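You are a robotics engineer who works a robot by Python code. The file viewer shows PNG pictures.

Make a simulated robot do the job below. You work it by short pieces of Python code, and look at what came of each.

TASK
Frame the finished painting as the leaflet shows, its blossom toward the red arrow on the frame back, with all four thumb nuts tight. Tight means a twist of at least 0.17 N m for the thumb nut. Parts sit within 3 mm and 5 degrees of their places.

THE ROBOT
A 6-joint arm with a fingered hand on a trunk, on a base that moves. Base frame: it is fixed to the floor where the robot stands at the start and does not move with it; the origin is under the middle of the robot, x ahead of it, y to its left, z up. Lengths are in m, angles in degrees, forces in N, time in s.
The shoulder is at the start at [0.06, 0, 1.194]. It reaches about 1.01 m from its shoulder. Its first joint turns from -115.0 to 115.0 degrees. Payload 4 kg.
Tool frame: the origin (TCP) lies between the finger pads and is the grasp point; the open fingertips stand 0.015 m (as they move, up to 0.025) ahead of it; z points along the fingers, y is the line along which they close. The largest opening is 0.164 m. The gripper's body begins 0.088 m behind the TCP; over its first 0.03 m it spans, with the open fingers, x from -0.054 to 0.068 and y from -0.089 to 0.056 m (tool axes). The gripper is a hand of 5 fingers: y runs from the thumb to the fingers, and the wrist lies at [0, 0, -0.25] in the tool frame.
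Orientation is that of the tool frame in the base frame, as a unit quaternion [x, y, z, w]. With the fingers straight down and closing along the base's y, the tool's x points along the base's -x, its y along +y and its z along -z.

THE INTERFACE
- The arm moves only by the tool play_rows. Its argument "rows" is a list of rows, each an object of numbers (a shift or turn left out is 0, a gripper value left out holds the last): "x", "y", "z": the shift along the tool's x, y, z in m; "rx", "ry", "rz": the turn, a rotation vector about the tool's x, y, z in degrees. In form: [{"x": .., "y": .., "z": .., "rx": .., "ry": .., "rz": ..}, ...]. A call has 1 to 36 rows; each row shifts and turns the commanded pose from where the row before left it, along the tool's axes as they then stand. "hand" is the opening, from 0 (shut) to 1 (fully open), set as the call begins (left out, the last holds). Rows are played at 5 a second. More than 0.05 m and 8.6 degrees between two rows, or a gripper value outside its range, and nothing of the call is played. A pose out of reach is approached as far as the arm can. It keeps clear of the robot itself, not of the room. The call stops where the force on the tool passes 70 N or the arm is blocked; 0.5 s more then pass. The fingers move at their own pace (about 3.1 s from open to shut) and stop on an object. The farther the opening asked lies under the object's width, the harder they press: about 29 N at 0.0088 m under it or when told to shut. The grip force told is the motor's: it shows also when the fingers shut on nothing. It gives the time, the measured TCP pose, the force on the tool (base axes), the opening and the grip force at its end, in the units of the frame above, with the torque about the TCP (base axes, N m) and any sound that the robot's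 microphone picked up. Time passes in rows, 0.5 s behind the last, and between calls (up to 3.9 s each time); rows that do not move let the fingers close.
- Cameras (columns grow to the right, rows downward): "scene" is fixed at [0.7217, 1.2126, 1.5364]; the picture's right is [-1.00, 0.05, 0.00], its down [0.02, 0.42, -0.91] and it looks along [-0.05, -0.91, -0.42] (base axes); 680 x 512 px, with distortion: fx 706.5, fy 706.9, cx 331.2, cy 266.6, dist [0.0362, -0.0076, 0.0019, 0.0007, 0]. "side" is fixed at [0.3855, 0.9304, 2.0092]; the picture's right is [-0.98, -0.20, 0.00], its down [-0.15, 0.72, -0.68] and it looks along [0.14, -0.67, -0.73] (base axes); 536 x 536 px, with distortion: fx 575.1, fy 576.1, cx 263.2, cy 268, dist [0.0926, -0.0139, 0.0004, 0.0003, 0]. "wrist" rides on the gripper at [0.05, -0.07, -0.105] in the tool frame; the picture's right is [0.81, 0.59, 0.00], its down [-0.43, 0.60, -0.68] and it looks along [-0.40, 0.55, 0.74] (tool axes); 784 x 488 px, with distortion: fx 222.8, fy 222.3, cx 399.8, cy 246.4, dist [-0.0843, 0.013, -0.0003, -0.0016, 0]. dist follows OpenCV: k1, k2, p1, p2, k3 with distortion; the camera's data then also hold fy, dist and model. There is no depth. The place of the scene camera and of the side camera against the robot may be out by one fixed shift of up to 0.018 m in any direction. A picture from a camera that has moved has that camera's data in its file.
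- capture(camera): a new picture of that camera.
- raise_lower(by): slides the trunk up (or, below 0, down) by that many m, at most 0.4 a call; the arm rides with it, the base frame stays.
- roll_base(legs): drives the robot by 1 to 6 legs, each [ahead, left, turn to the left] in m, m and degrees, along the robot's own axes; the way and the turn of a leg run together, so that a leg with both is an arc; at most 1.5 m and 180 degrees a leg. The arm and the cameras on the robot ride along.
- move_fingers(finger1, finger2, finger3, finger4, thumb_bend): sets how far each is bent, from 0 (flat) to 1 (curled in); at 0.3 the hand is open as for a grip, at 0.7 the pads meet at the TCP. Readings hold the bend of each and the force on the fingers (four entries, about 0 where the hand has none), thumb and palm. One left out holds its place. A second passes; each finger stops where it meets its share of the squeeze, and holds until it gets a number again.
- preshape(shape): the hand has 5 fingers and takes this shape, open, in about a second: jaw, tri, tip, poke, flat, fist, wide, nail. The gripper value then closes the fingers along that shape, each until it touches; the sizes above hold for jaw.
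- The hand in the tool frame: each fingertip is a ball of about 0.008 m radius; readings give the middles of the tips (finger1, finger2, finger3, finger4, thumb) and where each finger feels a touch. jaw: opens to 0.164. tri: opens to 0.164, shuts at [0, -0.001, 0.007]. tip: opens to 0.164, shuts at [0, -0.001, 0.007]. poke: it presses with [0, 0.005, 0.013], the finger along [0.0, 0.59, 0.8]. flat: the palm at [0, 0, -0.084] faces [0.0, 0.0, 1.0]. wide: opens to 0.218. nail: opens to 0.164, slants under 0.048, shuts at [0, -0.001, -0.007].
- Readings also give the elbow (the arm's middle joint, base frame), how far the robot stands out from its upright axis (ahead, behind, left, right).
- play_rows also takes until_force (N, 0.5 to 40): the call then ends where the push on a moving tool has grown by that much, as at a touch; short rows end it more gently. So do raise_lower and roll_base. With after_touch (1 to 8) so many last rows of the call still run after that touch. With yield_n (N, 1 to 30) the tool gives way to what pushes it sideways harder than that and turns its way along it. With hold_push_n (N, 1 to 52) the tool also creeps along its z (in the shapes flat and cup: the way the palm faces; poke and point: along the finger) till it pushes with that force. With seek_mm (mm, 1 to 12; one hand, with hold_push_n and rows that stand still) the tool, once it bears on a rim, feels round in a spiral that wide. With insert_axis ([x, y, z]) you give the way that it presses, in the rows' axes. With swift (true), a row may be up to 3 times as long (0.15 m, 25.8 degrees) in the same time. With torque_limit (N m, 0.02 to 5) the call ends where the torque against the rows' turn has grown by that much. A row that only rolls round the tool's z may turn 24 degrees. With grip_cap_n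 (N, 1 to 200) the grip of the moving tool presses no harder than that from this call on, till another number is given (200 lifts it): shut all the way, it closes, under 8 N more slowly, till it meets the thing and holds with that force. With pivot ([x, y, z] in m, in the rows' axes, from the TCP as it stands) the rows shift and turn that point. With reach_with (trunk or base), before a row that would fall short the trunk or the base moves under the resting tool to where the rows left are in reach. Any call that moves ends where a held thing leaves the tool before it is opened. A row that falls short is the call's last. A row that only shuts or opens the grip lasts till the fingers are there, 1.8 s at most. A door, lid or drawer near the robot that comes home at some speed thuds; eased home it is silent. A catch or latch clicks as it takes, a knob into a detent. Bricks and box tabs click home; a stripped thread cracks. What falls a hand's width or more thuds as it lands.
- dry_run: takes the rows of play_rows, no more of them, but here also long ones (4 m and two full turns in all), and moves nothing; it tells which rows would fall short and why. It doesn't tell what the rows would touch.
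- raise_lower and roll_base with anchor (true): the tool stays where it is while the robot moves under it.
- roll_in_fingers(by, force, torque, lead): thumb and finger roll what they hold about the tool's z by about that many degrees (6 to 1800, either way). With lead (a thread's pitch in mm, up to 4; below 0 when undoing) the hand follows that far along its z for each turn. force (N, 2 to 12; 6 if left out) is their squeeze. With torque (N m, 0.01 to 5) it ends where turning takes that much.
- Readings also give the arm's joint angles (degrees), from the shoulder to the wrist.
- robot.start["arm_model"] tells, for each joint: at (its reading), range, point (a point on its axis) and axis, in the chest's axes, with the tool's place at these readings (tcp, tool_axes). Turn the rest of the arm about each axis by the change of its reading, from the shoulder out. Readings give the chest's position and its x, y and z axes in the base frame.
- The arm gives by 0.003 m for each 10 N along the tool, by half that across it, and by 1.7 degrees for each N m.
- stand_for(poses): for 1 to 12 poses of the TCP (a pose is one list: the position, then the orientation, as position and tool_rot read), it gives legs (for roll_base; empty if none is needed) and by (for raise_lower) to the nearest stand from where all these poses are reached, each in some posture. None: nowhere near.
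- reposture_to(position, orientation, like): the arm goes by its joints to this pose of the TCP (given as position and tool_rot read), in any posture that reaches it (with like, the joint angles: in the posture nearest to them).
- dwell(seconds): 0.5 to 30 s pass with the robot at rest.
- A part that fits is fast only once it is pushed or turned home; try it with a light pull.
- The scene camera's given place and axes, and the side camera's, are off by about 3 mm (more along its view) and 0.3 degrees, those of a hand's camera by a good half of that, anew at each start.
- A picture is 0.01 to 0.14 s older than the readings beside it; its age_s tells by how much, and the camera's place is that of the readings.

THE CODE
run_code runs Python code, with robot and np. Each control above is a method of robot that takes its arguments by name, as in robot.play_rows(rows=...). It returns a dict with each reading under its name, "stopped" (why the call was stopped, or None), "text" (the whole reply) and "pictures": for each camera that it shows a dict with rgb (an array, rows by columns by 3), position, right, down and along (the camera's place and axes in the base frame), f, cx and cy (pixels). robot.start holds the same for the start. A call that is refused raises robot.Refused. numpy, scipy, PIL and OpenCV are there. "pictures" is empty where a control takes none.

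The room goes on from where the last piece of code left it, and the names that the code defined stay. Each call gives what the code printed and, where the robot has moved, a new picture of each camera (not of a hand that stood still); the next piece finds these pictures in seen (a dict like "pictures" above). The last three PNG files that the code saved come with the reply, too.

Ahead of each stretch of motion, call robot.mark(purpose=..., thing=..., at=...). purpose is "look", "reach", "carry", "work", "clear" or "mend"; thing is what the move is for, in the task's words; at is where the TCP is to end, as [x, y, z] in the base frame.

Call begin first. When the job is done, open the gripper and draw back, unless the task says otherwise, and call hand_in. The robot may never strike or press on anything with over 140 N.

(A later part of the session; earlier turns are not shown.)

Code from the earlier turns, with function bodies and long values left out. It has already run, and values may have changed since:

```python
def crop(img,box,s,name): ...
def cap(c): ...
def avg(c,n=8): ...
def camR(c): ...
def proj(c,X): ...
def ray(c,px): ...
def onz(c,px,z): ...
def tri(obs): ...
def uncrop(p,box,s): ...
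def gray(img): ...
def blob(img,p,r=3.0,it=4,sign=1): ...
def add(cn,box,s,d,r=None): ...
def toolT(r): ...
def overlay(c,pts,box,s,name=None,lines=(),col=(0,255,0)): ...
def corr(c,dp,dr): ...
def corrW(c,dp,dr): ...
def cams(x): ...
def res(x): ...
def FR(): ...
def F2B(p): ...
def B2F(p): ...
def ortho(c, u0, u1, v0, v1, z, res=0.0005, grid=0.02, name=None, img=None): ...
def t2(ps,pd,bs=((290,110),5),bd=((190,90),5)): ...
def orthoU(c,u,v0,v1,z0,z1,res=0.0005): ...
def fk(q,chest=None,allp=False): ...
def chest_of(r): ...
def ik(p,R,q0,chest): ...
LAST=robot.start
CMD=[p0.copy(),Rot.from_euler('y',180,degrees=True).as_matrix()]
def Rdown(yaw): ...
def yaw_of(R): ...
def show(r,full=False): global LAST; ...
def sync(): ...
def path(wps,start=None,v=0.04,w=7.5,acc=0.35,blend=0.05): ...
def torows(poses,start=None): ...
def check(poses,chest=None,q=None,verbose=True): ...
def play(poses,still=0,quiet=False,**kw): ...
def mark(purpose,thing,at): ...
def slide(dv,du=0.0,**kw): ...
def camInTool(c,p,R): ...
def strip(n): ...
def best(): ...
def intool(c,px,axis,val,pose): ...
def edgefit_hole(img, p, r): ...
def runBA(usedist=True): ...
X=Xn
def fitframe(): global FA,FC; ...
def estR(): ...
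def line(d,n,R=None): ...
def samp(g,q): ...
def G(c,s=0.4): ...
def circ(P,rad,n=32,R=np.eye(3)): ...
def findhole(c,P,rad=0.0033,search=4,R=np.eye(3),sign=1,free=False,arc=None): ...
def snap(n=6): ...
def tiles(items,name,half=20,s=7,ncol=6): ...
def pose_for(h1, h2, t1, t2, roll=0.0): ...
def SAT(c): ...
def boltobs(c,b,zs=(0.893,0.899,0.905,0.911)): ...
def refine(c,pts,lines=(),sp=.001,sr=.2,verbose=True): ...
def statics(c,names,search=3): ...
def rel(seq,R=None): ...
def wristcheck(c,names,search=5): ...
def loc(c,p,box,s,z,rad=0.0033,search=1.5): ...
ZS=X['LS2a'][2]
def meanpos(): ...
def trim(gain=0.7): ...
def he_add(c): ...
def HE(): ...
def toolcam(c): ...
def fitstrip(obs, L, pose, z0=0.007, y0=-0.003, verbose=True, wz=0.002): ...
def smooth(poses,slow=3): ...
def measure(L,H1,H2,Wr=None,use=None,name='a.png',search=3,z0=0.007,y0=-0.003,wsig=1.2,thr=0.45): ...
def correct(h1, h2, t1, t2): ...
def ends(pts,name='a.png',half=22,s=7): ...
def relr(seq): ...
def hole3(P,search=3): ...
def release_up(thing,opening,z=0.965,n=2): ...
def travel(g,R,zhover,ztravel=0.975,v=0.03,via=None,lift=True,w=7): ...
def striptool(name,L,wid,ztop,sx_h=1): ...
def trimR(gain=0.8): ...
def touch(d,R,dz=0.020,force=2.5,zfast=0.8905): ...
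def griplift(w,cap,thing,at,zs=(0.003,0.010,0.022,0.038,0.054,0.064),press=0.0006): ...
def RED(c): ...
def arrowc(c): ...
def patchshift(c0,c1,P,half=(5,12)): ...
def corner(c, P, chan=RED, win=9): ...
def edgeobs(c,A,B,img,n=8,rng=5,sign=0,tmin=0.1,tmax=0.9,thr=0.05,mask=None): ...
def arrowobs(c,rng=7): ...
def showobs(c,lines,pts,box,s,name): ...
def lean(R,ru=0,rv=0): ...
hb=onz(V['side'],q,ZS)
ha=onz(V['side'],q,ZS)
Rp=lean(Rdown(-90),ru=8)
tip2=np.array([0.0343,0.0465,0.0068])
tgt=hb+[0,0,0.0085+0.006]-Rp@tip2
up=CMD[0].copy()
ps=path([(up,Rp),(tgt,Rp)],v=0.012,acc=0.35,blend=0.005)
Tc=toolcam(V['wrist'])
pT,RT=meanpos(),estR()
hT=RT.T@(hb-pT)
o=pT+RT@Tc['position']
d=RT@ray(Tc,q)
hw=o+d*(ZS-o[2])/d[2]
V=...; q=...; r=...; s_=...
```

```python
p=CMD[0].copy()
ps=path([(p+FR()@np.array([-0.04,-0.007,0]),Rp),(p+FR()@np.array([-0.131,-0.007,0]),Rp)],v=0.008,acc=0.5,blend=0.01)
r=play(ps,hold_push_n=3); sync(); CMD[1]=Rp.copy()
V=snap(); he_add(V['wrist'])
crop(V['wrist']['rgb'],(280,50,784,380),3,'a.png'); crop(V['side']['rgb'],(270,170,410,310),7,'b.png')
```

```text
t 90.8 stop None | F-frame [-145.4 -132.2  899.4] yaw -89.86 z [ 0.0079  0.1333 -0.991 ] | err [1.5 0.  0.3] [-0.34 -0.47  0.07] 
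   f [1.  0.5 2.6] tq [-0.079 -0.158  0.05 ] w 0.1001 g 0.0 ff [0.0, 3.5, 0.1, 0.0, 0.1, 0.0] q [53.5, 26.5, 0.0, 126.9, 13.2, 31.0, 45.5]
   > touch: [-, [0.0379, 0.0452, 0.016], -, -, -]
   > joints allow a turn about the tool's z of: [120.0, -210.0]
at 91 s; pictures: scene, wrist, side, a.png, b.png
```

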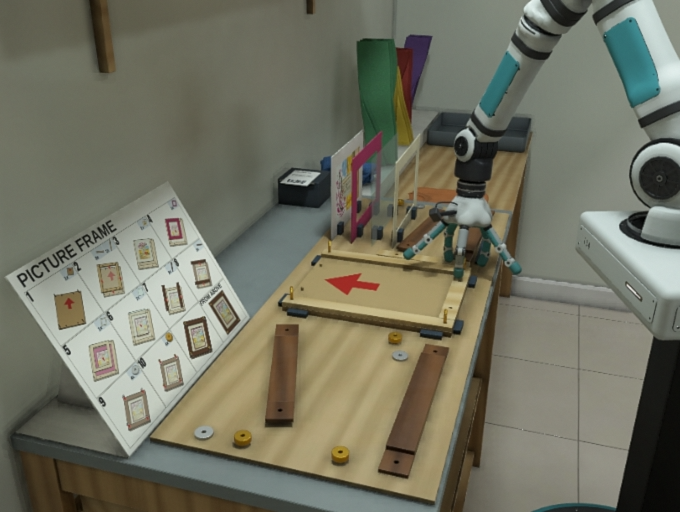

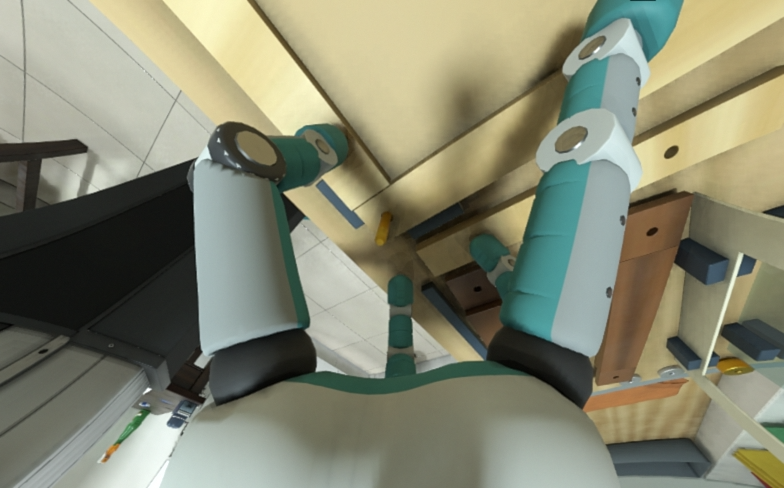

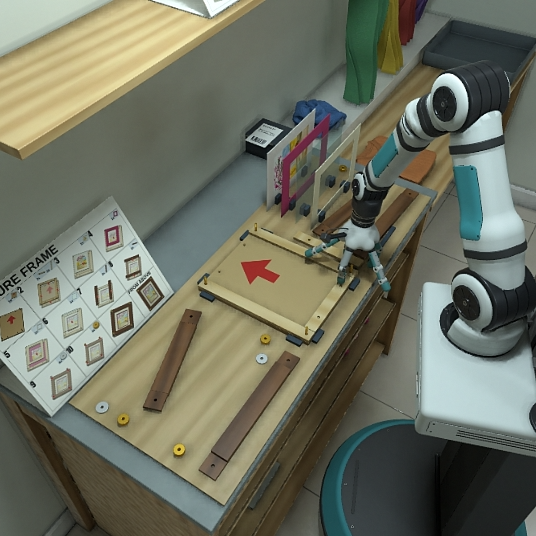

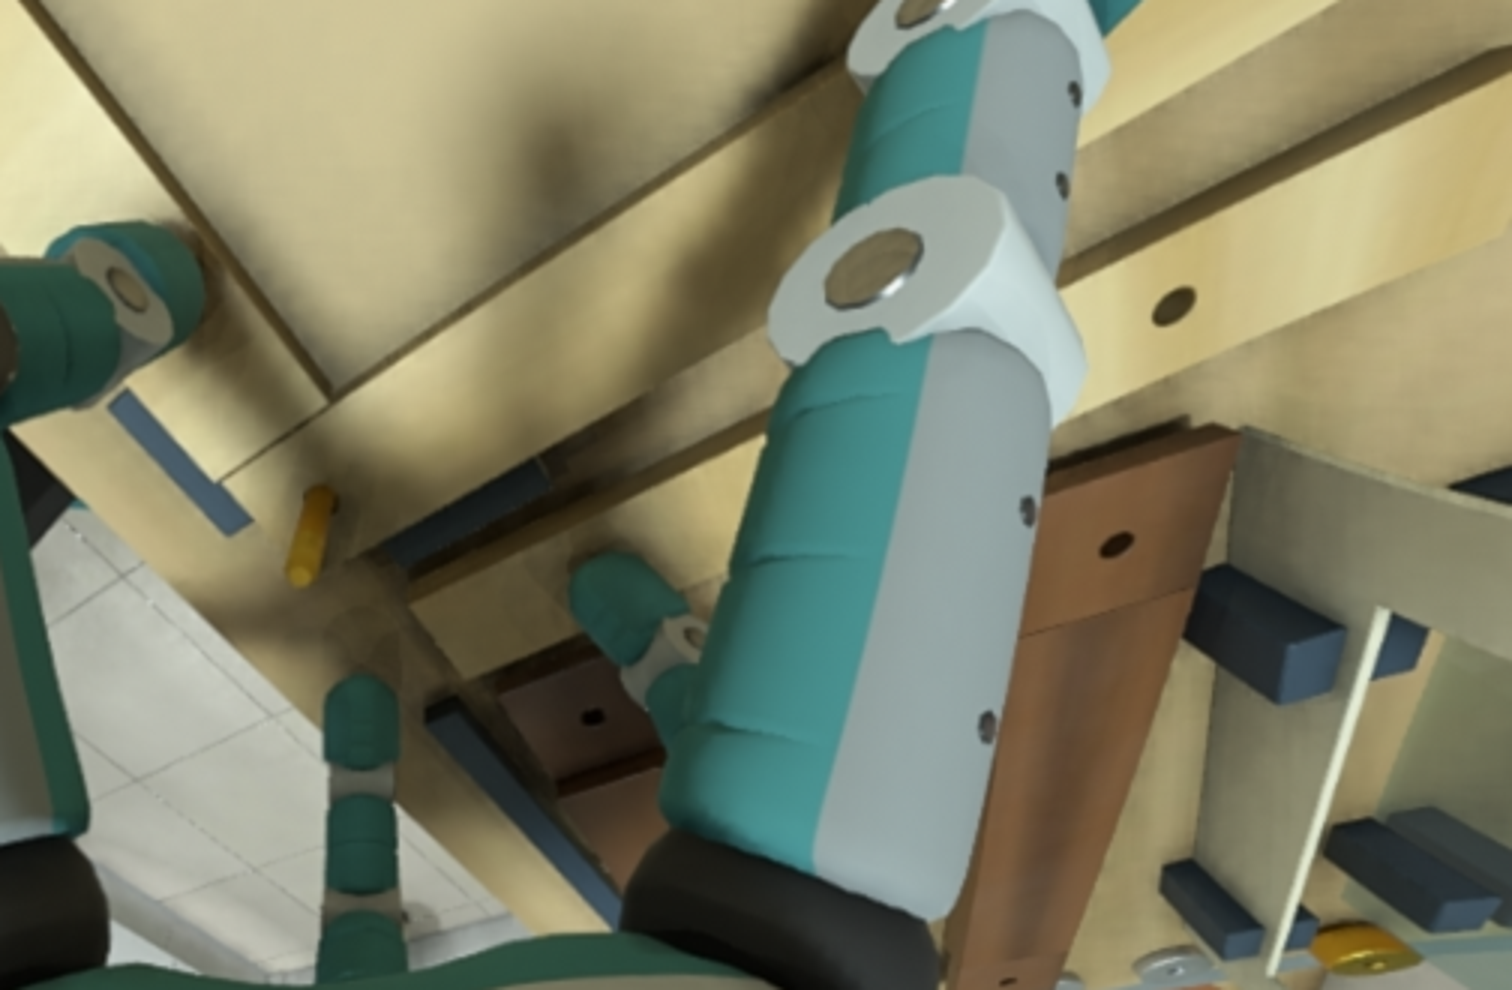

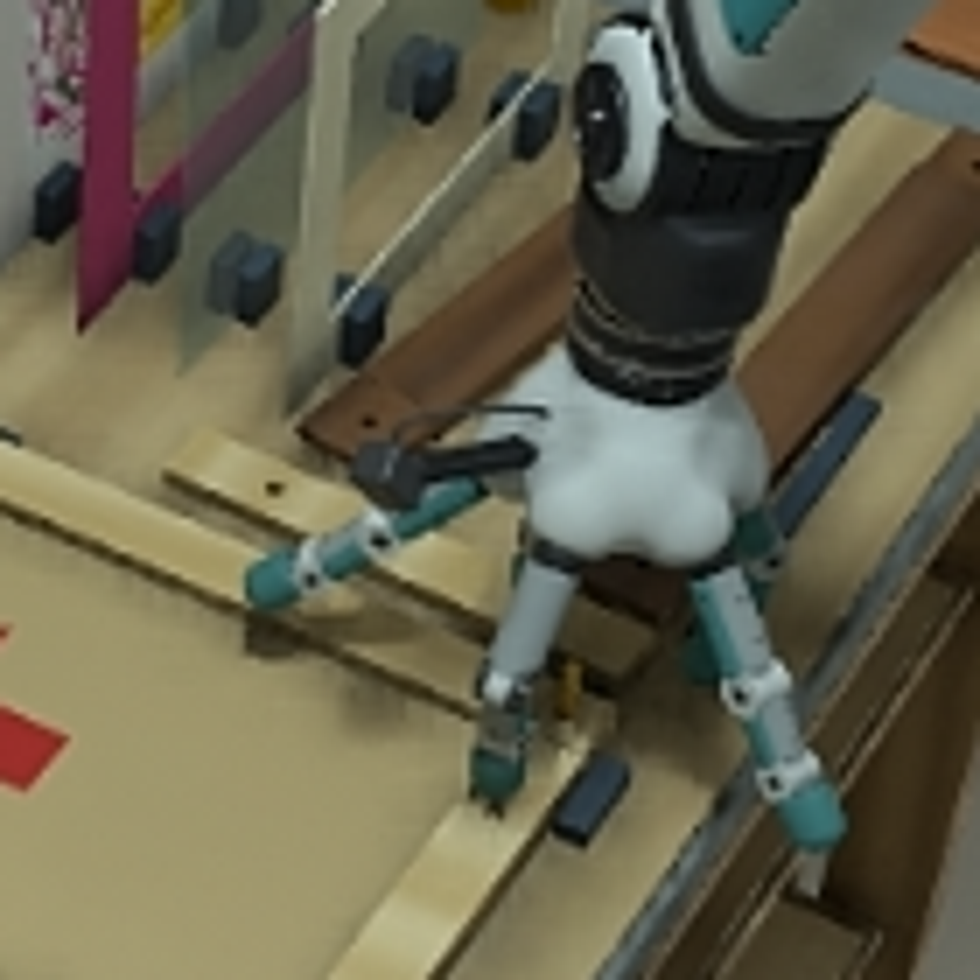

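```python
ha,_=loc(V['side'],(275,488),(270,170),7,ZS); print(B2F(ha))
Wc=V['wrist']; pts,it=statics(Wc,['SR2a','LR2a'],5); Wr=refine(Wc,pts,boltobs(Wc,'b',(0.893,0.9,0.906,0.911)))
ha2,_=loc(Wr,(1174,305),(280,50),3,ZS,search=2); print(B2F(ha2))
cs=[B2F(onz(Wr,uncrop(p,(280,50),3),ZS)) for p in [(410,602),(469,678)]]; print(cs)
e=(cs[0]+cs[1])/2; a=(B2F(ha)+B2F(ha2))/2; d=(a-e)/np.linalg.norm(a-e); print(np.linalg.norm(a-e))
c=a-d*0.06; ang=np.degrees(np.arctan2(d[1],d[0])); print(c,ang)
Rg=Rdown(ang-90); g=F2B([c[0]-0.006,c[1],0])+Rg[:,1]*0.004
mark('reach','short spacer strip',g+[0,0,0.885])
up=CMD[0].copy(); up[2]=0.94; top=g+[0,0,0.94]
ps=path([(up,Rp),(top,Rg)],v=0.02,acc=0.3,blend=0.012); ps+=path([(g+[0,0,0.905],Rg)],start=ps[-1],v=0.012,acc=0.35); check(ps)
play(ps[:2]); play(ps[2:],hand=0.042/0.164,still=1); trim(); trimR()
V=snap(); he_add(V['wrist']); striptool('SS2',0.12,0.03,ZS);
```

```text
[ 0.0096 -0.1797  0.8769]
cam corr [ 0.36  0.4  -1.26] [ 0.14 -0.07 -0.01] res [ 0.  -0.  -0.2 -0.1 -0.1 -0.1 -0.2  0.3]
[ 0.0084 -0.1795  0.8769]
[array([-0.1534, -0.159 ,  0.8769]), array([-0.1541, -0.189 ,  0.8769])]
0.162857312524401
[-0.051  -0.1776  0.8769] -1.9722074767369167
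ik: maxerr 0.000 min [ 49.  22.   0. 111.  -0.  33.  46.] max [ 54.  34.   0. 126.  13.  39.  63.] step [1. 2. 0. 3. 2. 2. 3.] n 15
t 91.8 stop None | F-frame [-146.  -132.8  913.4] yaw -90.12 z [ 0.0055  0.1369 -0.9906] | err [-0.6 -0.7 -2.3] [-0.13 -0.3  -0.16] 
   f [-0.4 -0.7  0.2] tq [-0.008  0.05   0.04 ] w 0.1003 g 0.0 ff [0.0, 0.0, 0.0, 0.0, 0.0, 0.1] q [53.6, 24.4, 0.0, 126.9, 12.4, 33.3, 46.4]
   > joints allow a turn about the tool's z of: [120.0, -220.0]
t 94.8 stop None | F-frame [ -58.2 -180.7  904.1] yaw -92.30 z [ 0.0013  0.0043 -1.    ] | err [-1.1  0.9 -0.9] [ 0.24 -0.08 -0.33] 
   f [-0.   0.4  0.4] tq [0.025 0.02  0.02 ] w 0.0418 g 0.1 ff [0.1, 0.1, 0.1, 0.0, 0.0, 0.1] q [49.4, 34.1, 0.0, 111.1, 0.4, 34.7, 63.0]
   > joints allow a turn about the tool's z of: [110.0, -230.0]
hole in tool [65.7 -1.3 26.5] 0.54
at 95 s; pictures: scene, wrist, side, a.png
```

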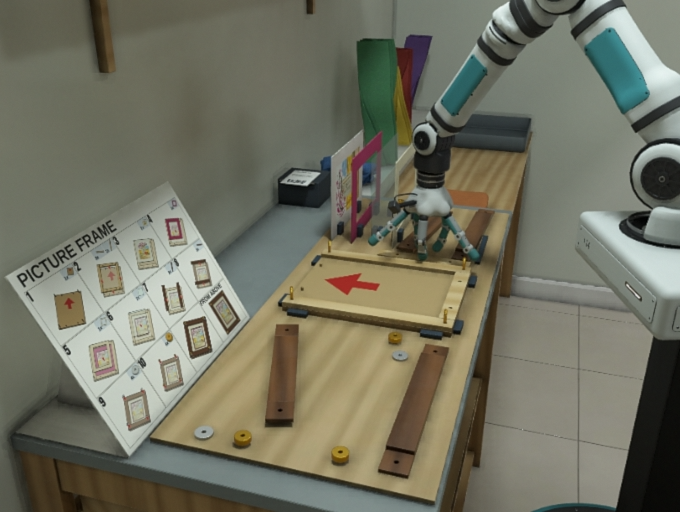

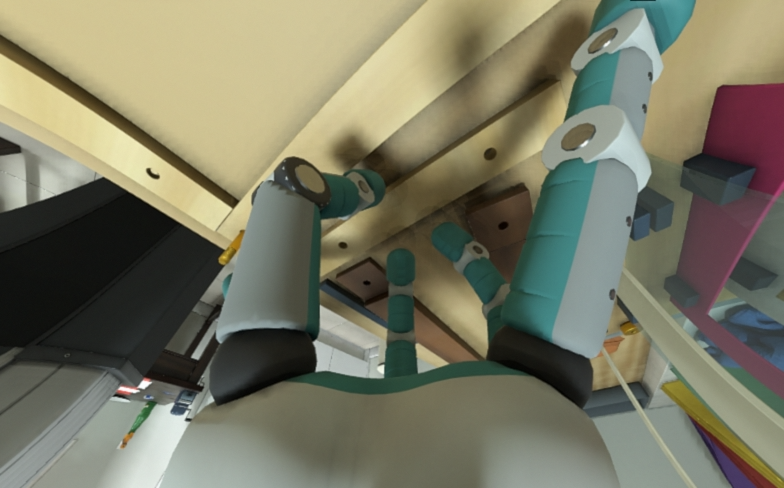

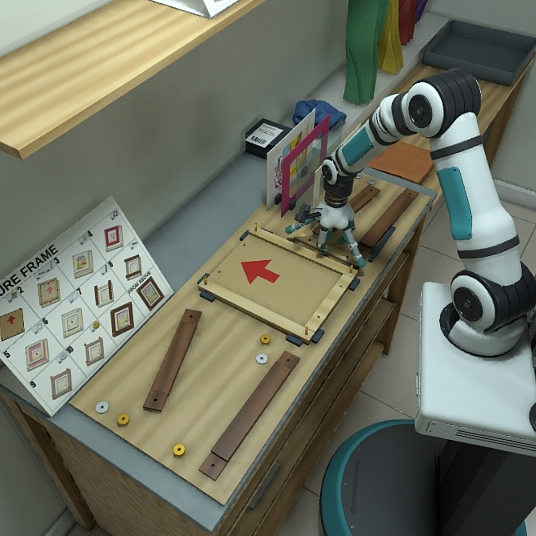

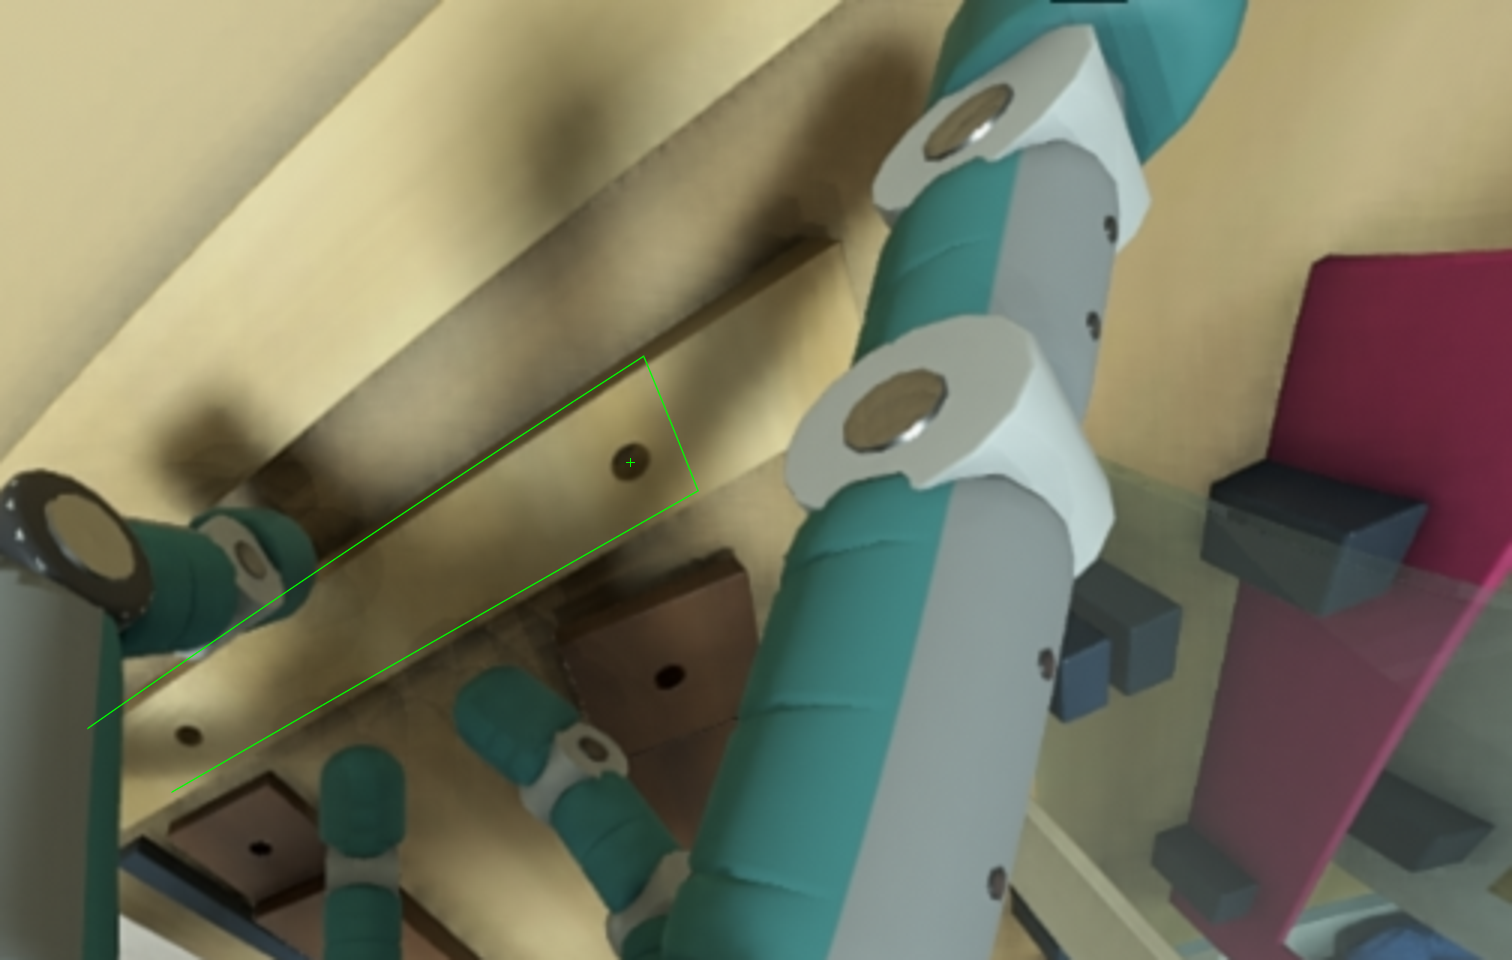

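```python
r=touch((0,-1.5),Rg)
if r['position'][2]<0.8865:
    griplift(0.03,13,'short spacer strip',F2B([0.15,0,0.896]),zs=(0.003,0.010,0.022,0.038,0.052,0.060))
    V=snap(); he_add(V['wrist'])
    h1,h2=measure(0.12,np.array([0.066,-0.003,0.007]),np.array([-0.054,-0.003,0.007]),search=2.5)
```

```text
t 97.1 stop stopped in row 9: the force on the tool changed by as much as was asked; the commanded pose now lies on the row's line, as far along as the tool got | F-frame [ -58.1 -182.5  884.5] yaw -92.19 z [ 0.0029 -0.0056 -1.    ] | err [ 0.  -0.4  4. ] [-0.32 -0.17 -0.22] 
   f [0.3 0.4 1.1] tq [-0.028 -0.011 -0.01 ] w 0.0418 g 0.1 ff [0.0, 0.0, 0.0, 0.1, 0.2, 0.0] q [49.4, 36.5, 0.0, 110.6, -0.3, 32.5, 63.5]
   > joints allow a turn about the tool's z of: [110.0, -230.0]
   > stopped in row 9: the force on the tool changed by as much as was asked; the commanded pose now lies on the row's line, as far along as the tool got
t 99.8 stop None | F-frame [ -59.  -182.8  944.3] yaw -92.19 z [ 0.0049 -0.0053 -1.    ] | err [-0.9 -0.7  0.5] [-0.3  -0.28 -0.22] 
   f [-0.2 -0.1 -0.9] tq [-0.003  0.063 -0.02 ] w 0.03 g 13.0 ff [0.1, 6.3, 7.6, 0.1, 14.0, 0.0] q [49.5, 29.1, 0.0, 111.6, -0.2, 38.9, 63.4]
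   > touch: [-, [0.0123, 0.0119, 0.0053], [-0.0126, 0.0116, 0.0056], -, [0.0001, -0.0174, 0.0055]]
   > joints allow a turn about the tool's z of: [110.0, -230.0]
[[0.0884, -0.0292, 0.0055], [0.0114, 0.0176, 0.0063], [-0.0121, 0.0171, 0.0054], [-0.0905, -0.0304, 0.0047], [0.0002, -0.0238, 0.0063]]
holes F [   6.1 -182.   935.3] [-113.7 -176.3  935.5] tool [65.  -3.3  9.3] [-55.   -4.4   8.5] res [-0.1 -0.4 -1.9  0.1  0.2  0.2 -0.3 -1.2 -0.1 -1. ]
at 100 s; pictures: scene, wrist, side, a.png
```

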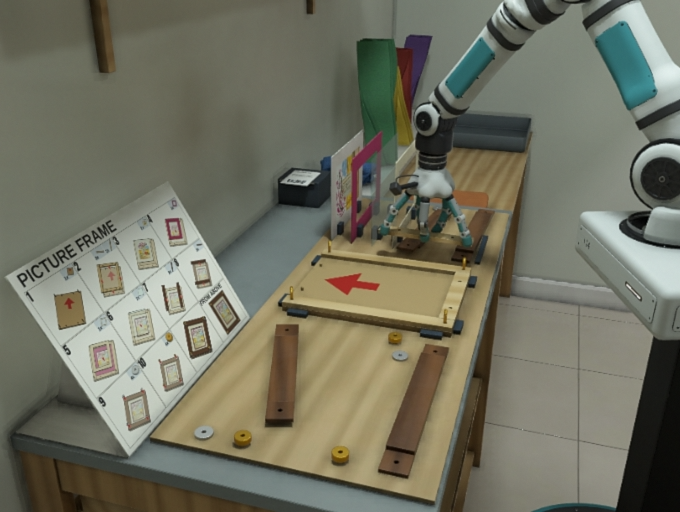

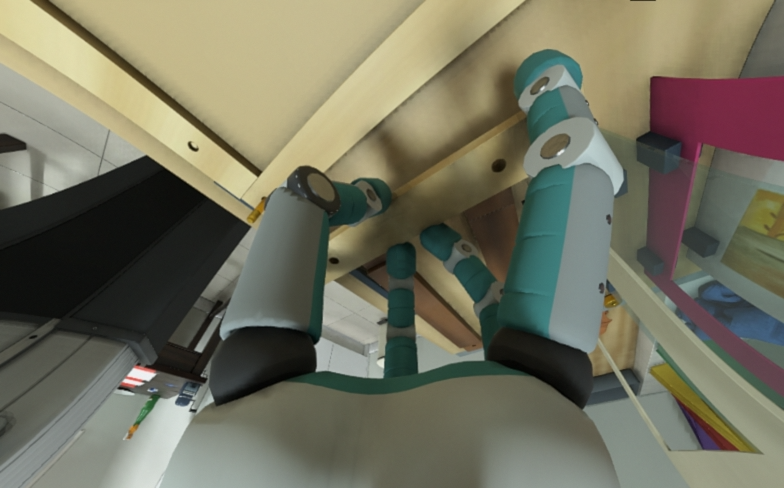

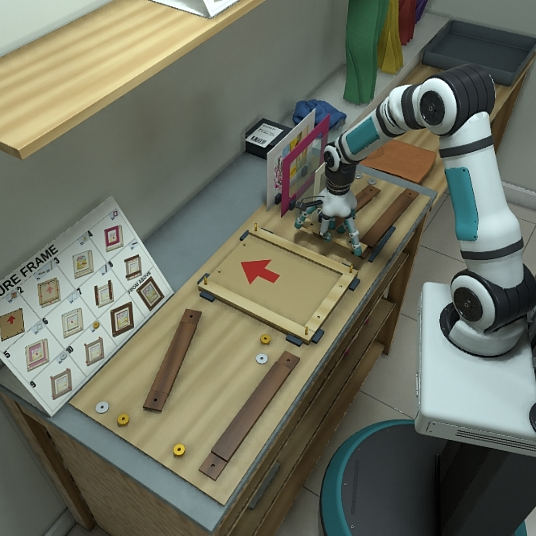

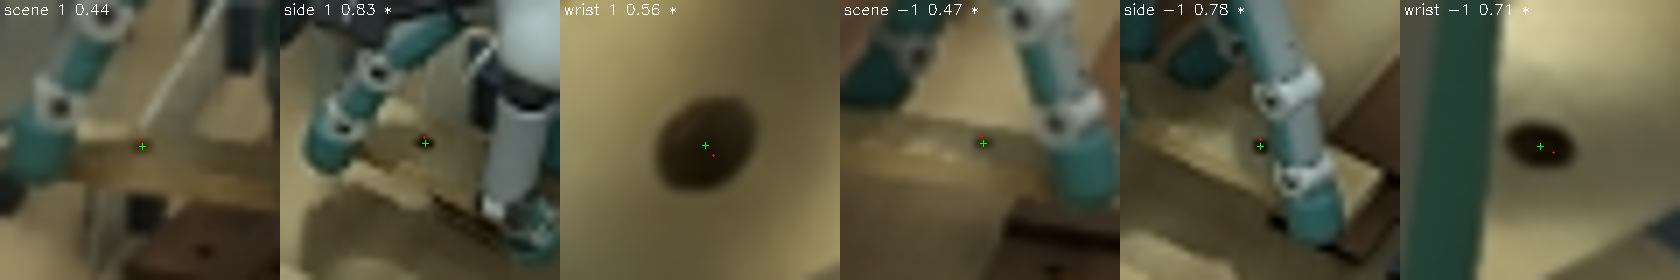

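```python
pT,RT=toolT(LAST); H1,H2=RT.T@(h1-pT),RT.T@(h2-pT)
ZH=0.8995
pt,Rt=pose_for(H1,H2,F2B([0.15,0.06,ZH]),F2B([0.15,-0.06,ZH])); print(B2F(pt),yaw_of(Rt))
mark('carry','short spacer strip',pt-[0,0,0.012]); trim()
up=pt.copy(); up[2]=0.952
poses=path([(F2B([-0.02,-0.06,0.957]),Rdown(-62)),(up,Rt)],v=0.028,w=7,acc=0.25,blend=0.06)
poses+=path([(pt,Rt)],start=poses[-1],v=0.012,acc=0.35); check(poses)
play(poses,still=1)
V=snap(); he_add(V['wrist'])
Wc=V['wrist']; ao=arrowobs(Wc); pts,it=statics(Wc,['SR1a'],4); ls=boltobs(Wc,'c',(0.893,0.899,0.905,0.911))
Wr=refine(Wc,pts,ao+ls); showobs(Wr,ao+ls,pts,(0,0,784,330),2.4,'b.png')
h1,h2=measure(0.12,H1,H2,Wr=Wr,wsig=0.5,thr=0.45,search=2)
```

```text
[ 0.1539 -0.005   0.9084] 0.5333999620305709
ik: maxerr 0.000 min [26. 27.  0. 75. -0. 39. -6.] max [ 49.  53.   0. 113.   0.  56.  62.] step [3. 3. 0. 5. 0. 2. 6.] n 23
t 104.8 stop None | F-frame [154.5  -4.7 909. ] yaw 0.56 z [-0.0005  0.0028 -1.    ] | err [0.6 0.4 0.6] [-0.2   0.03  0.03] 
   f [ 0.7 -0.3 -1. ] tq [ 0.029 -0.021  0.01 ] w 0.0293 g 12.8 ff [0.0, 6.2, 8.5, 0.1, 14.7, 0.0] q [26.0, 52.5, 0.0, 75.2, 0.2, 52.3, -6.2]
   > touch: [-, [0.0126, 0.0115, 0.0058], [-0.013, 0.0106, 0.0068], -, [0.0007, -0.0188, 0.0066]]
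   > joints allow a turn about the tool's z of: [170.0, -160.0]
cam corr [-0.94  0.37 -0.78] [ 0.07 -0.16 -0.16] res [ 0.   0.1 -0.2 -0.2 -0.1 -0.1 -0.   0.1  0.3  0.3  0.3 -1.7 -1.9 -0.1 -0.2 -0.2 -0.3 -0.3 -0.1 -0.1 -0.  -0.1 -0.1 -0.1 -0.2  0.6  0.5  0.1  0.2 -0.1 -0.2
 -0.6 -0.5 -0.3 -0.2 -0.1]
holes F [150.2  62.2 901.2] [150.7 -57.8 901.1] tool [66.9 -3.7  8. ] [-53.1  -4.3   7.8] res [ 0.5  0.3  0.3  0.4 -0.   0. ]
at 105 s; pictures: scene, wrist, side, b.png, a.png
```

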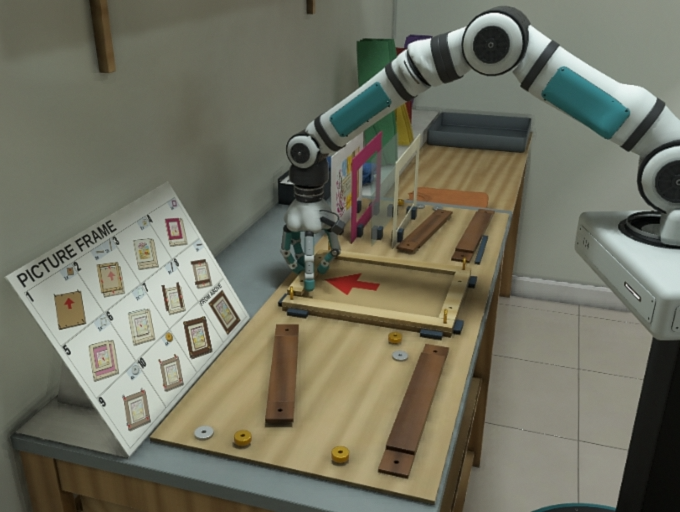

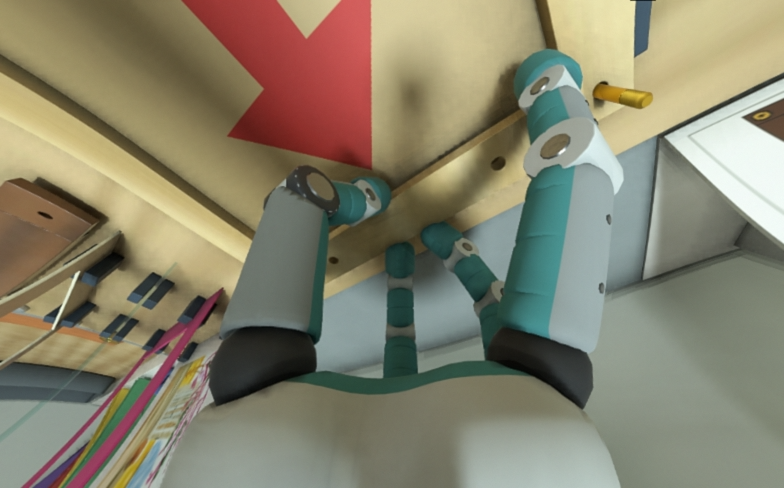

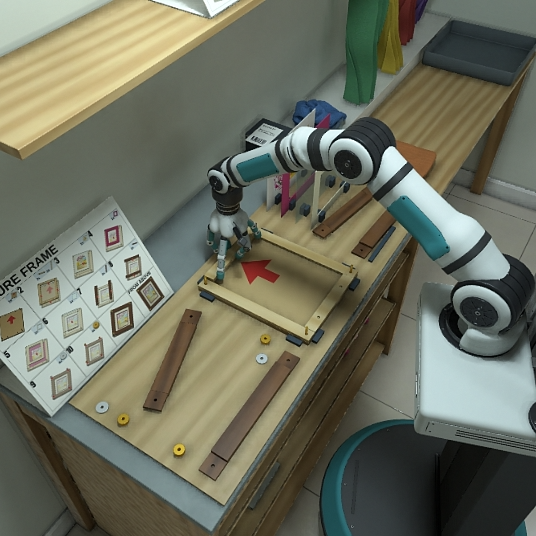

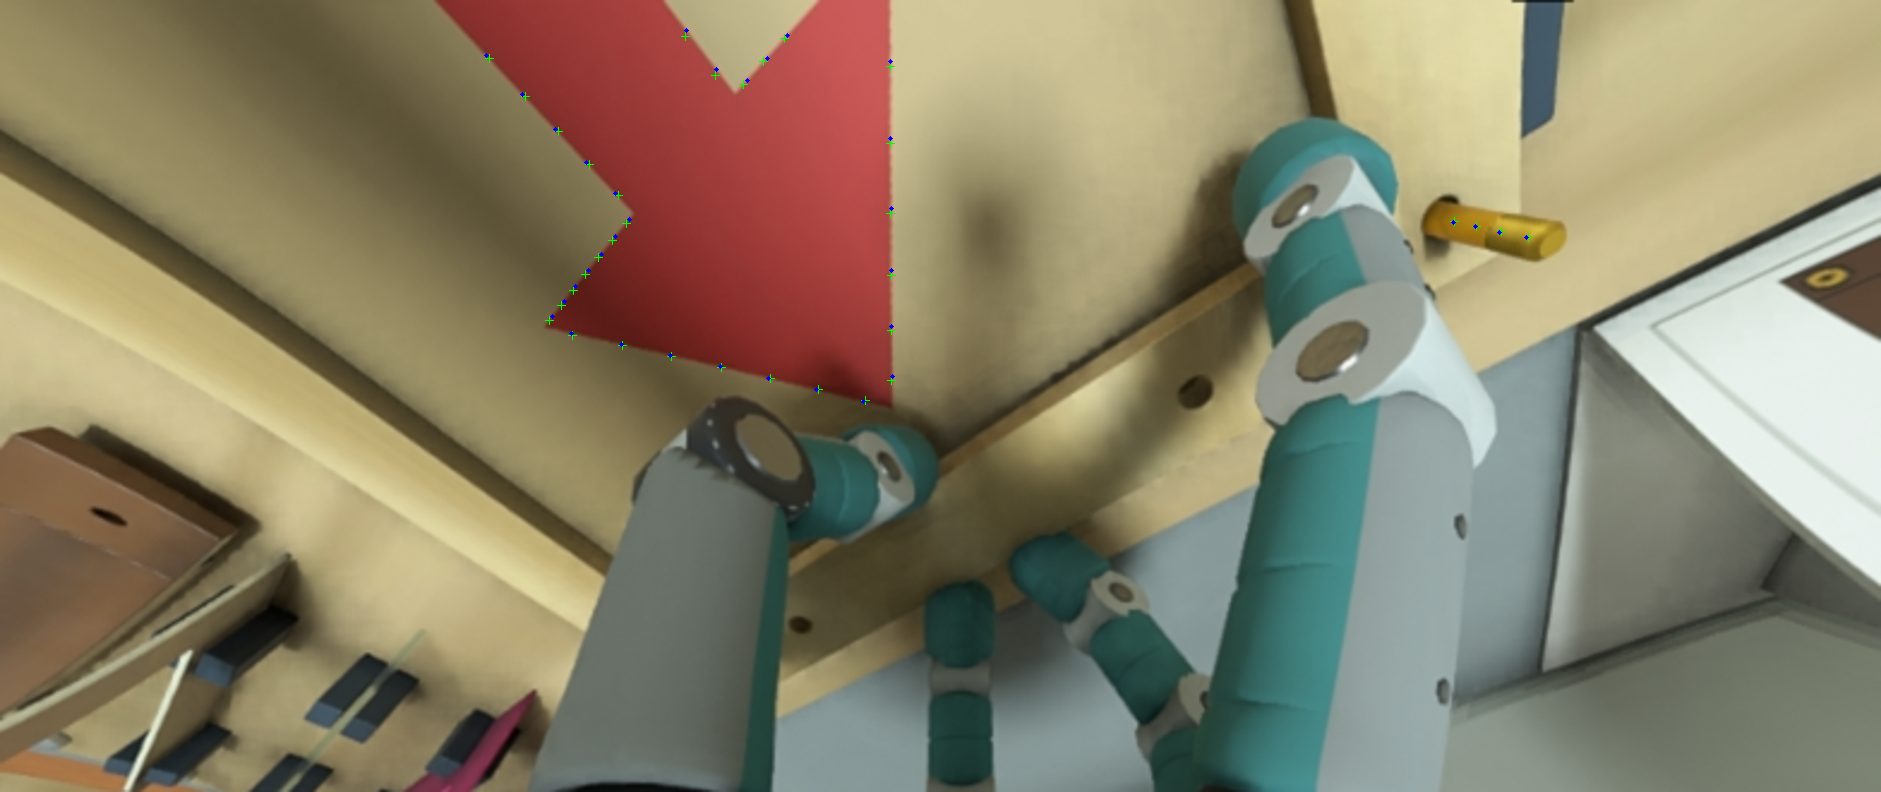

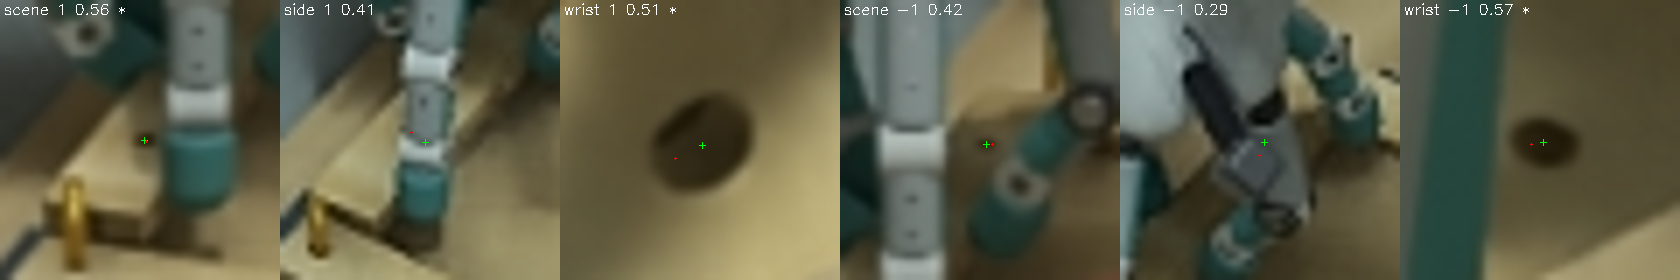

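```python
r=play(rel([(-0.4,-2.2,-1),(-0.4,-2.2,-3),(-0.4,-2.2,-5),(-0.4,-2.2,-7),(-0.4,-2.2,-9),(-0.4,-2.2,-11),(-0.4,-2.2,-13),(-0.4,-2.2,-15)]),until_force=7)
V=snap(); crop(V['wrist']['rgb'],(280,20,700,320),3.5,'a.png'); crop(V['scene']['rgb'],(265,235,365,325),10,'b.png')
```

```text
t 107.2 stop stopped in row 8: the force on the tool changed by as much as was asked; the commanded pose now lies on the row's line, as far along as the tool got | F-frame [153.   -5.8 897.7] yaw 0.56 z [-0.0005  0.0028 -1.    ] | err [-0.5  1.5  4.3] [-0.2   0.03  0.03] 
   f [0.2 0.6 0.1] tq [-0.042  0.027 -0.04 ] w 0.0298 g 13.1 ff [0.0, 6.8, 8.9, 0.0, 16.2, 0.0] q [26.2, 53.7, 0.0, 75.0, 0.2, 51.3, -6.3]
   > touch: [-, [0.0128, 0.0111, 0.0051], [-0.0126, 0.011, 0.0061], -, [0.0, -0.0199, 0.0073]]
   > joints allow a turn about the tool's z of: [170.0, -160.0]
   > stopped in row 8: the force on the tool changed by as much as was asked; the commanded pose now lies on the row's line, as far along as the tool got
at 107 s; pictures: scene, wrist, side, a.png, b.png
```

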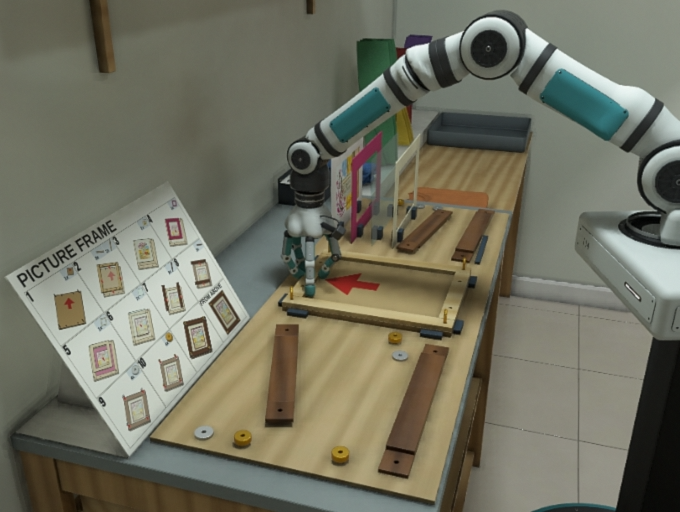

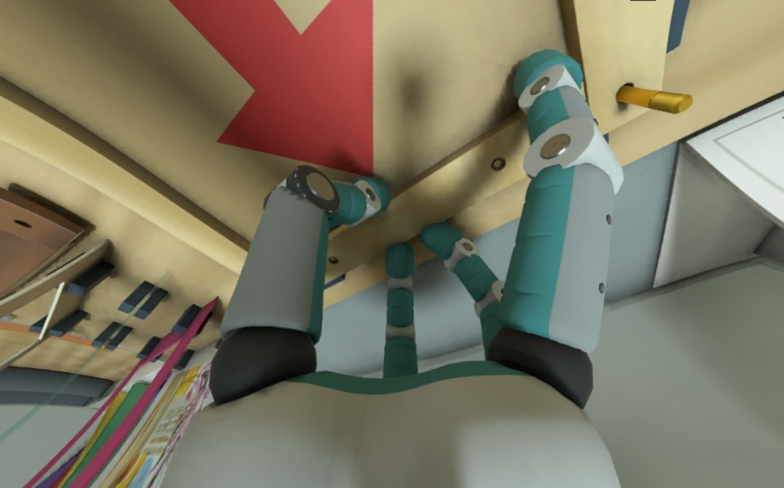

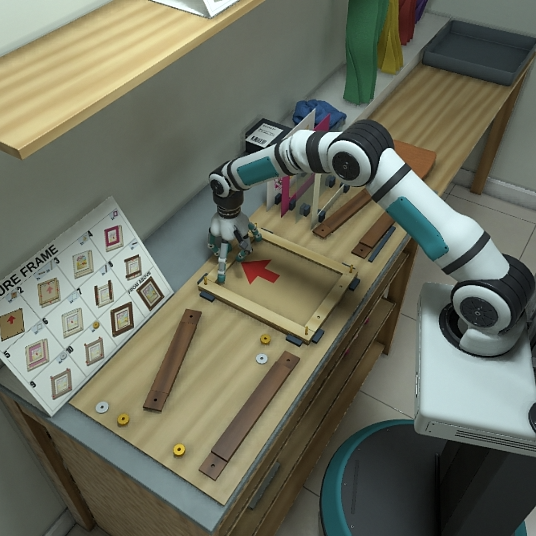

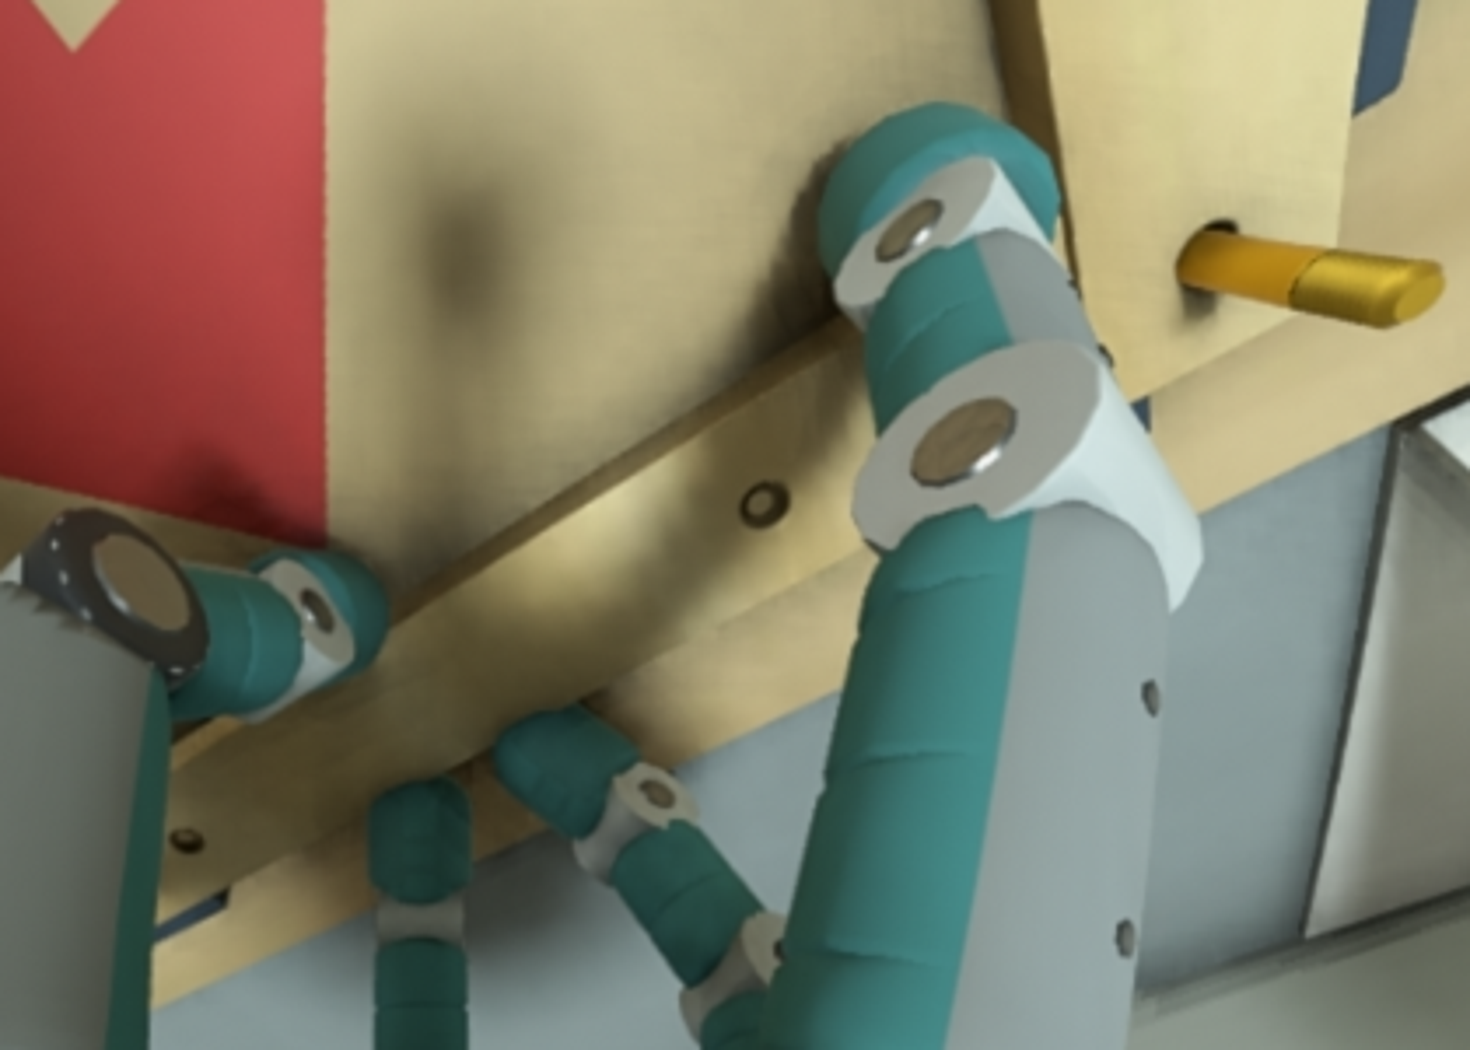

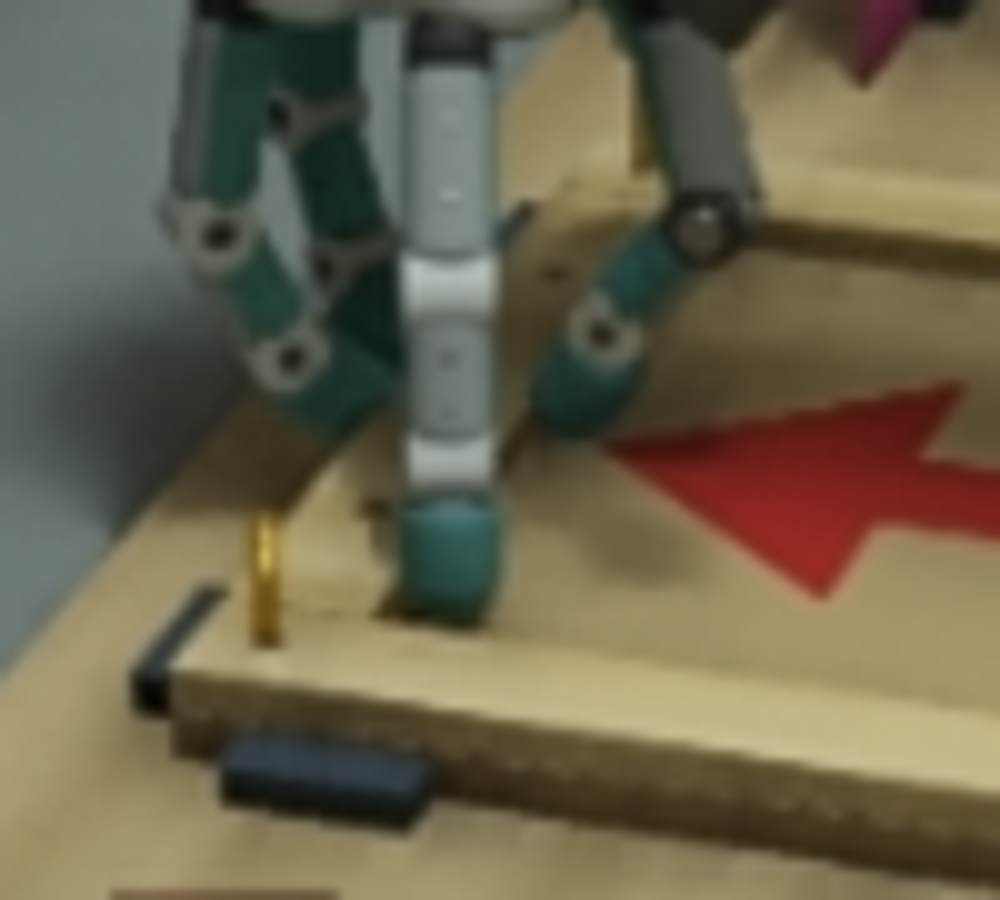

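```python
mark('clear','short spacer strip',[CMD[0][0],CMD[0][1],0.98])
up=CMD[0].copy(); up[2]=0.98
play([tuple(CMD)]*2+path([(up,Rdown(0))],v=0.025,acc=0.2),hand=0.042/0.164); trim()
V=snap(); crop(V['side']['rgb'],(185,215,375,355),7,'a.png')
gp=F2B([0.181,-0.3625,1.069])
ch=chest_of(LAST); ch2=(ch[0]+FR()@np.array([0,-0.17,0.14]),ch[1])
for n,P,R in [('paint',gp,Rdown(0)),('paint up',gp+[0,0,0.058],Rdown(0)),('out',F2B([0.181,-0.08,1.127]),Rdown(0)),('stand',F2B([0,0.02,1.06]),lean(Rdown(-90),25)),('low',F2B([0,-0.06,0.92]),lean(Rdown(-90),25))]:
    q,e=ik(P,R,LAST['joint angles'],ch2); print(n,q.round(),round(e,3),[np.round(B2F(a),3) for a in fk(q,ch2,True)[2][2:5]])
# finger geometry from the wrist pictures
Tc=toolcam(V['wrist'])
def intoolc(px,xv): 
    d=ray(Tc,px); o=Tc['position']; return np.round((o+d*(xv-o[0])/d[0])*1000,1)
print('open .10',intoolc((322,147),.009),intoolc((258,148),.011),'open .044',intoolc((362,184),.009),intoolc((307,179),.011),'0.03',intoolc((370,195),.009),intoolc((320,187),.011))
```

```text
t 110.5 stop None | F-frame [154.9  -5.8 978.4] yaw 0.15 z [-0.0033  0.0023 -1.    ] | err [ 1.9 -0.  -1.6] [0.13 0.19 0.15] 
   f [ 0.  -0.6 -0.1] tq [-0.037 -0.014 -0.01 ] w 0.0415 g 0.0 ff [0.0, 0.1, 0.0, 0.0, 0.0, 0.0] q [26.2, 46.4, 0.0, 75.1, 0.2, 58.5, -5.8]
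   > joints allow a turn about the tool's z of: [170.0, -160.0]
paint [ 41.  63.   0.  52.   0.  65. -20.] 0.0 [array([-0.177, -0.229,  1.457]), array([-0.052, -0.276,  1.437]), array([ 0.181, -0.363,  1.319])]
paint up [ 41.  59.   0.  51.   0.  70. -20.] 0.0 [array([-0.187, -0.225,  1.482]), array([-0.061, -0.272,  1.473]), array([ 0.181, -0.363,  1.377])]
out [18. 50.  0. 68.  0. 62.  3.] 0.0 [array([-0.194, -0.098,  1.531]), array([-0.062, -0.092,  1.505]), array([ 0.181, -0.08 ,  1.377])]
stand [ 17.  35.   0. 112.  41.  40.  60.] 0.0 [array([-0.256, -0.1  ,  1.601]), array([-0.152, -0.094,  1.515]), array([-0.   , -0.086,  1.287])]
low [ 27.  54.   0. 105.  49.  34.  40.] 0.0 [array([-0.182, -0.146,  1.509]), array([-0.1  , -0.155,  1.403]), array([-0.   , -0.166,  1.147])]
open .10 [  9.  -63.2 -14.5] [ 11.  -75.1 -46.7] open .044 [  9.  -40.9 -10.3] [ 11.  -61.3 -41.6] 0.03 [  9.  -35.2 -12. ] [ 11.  -56.9 -39.9]
at 110 s; pictures: scene, wrist, side, a.png
```

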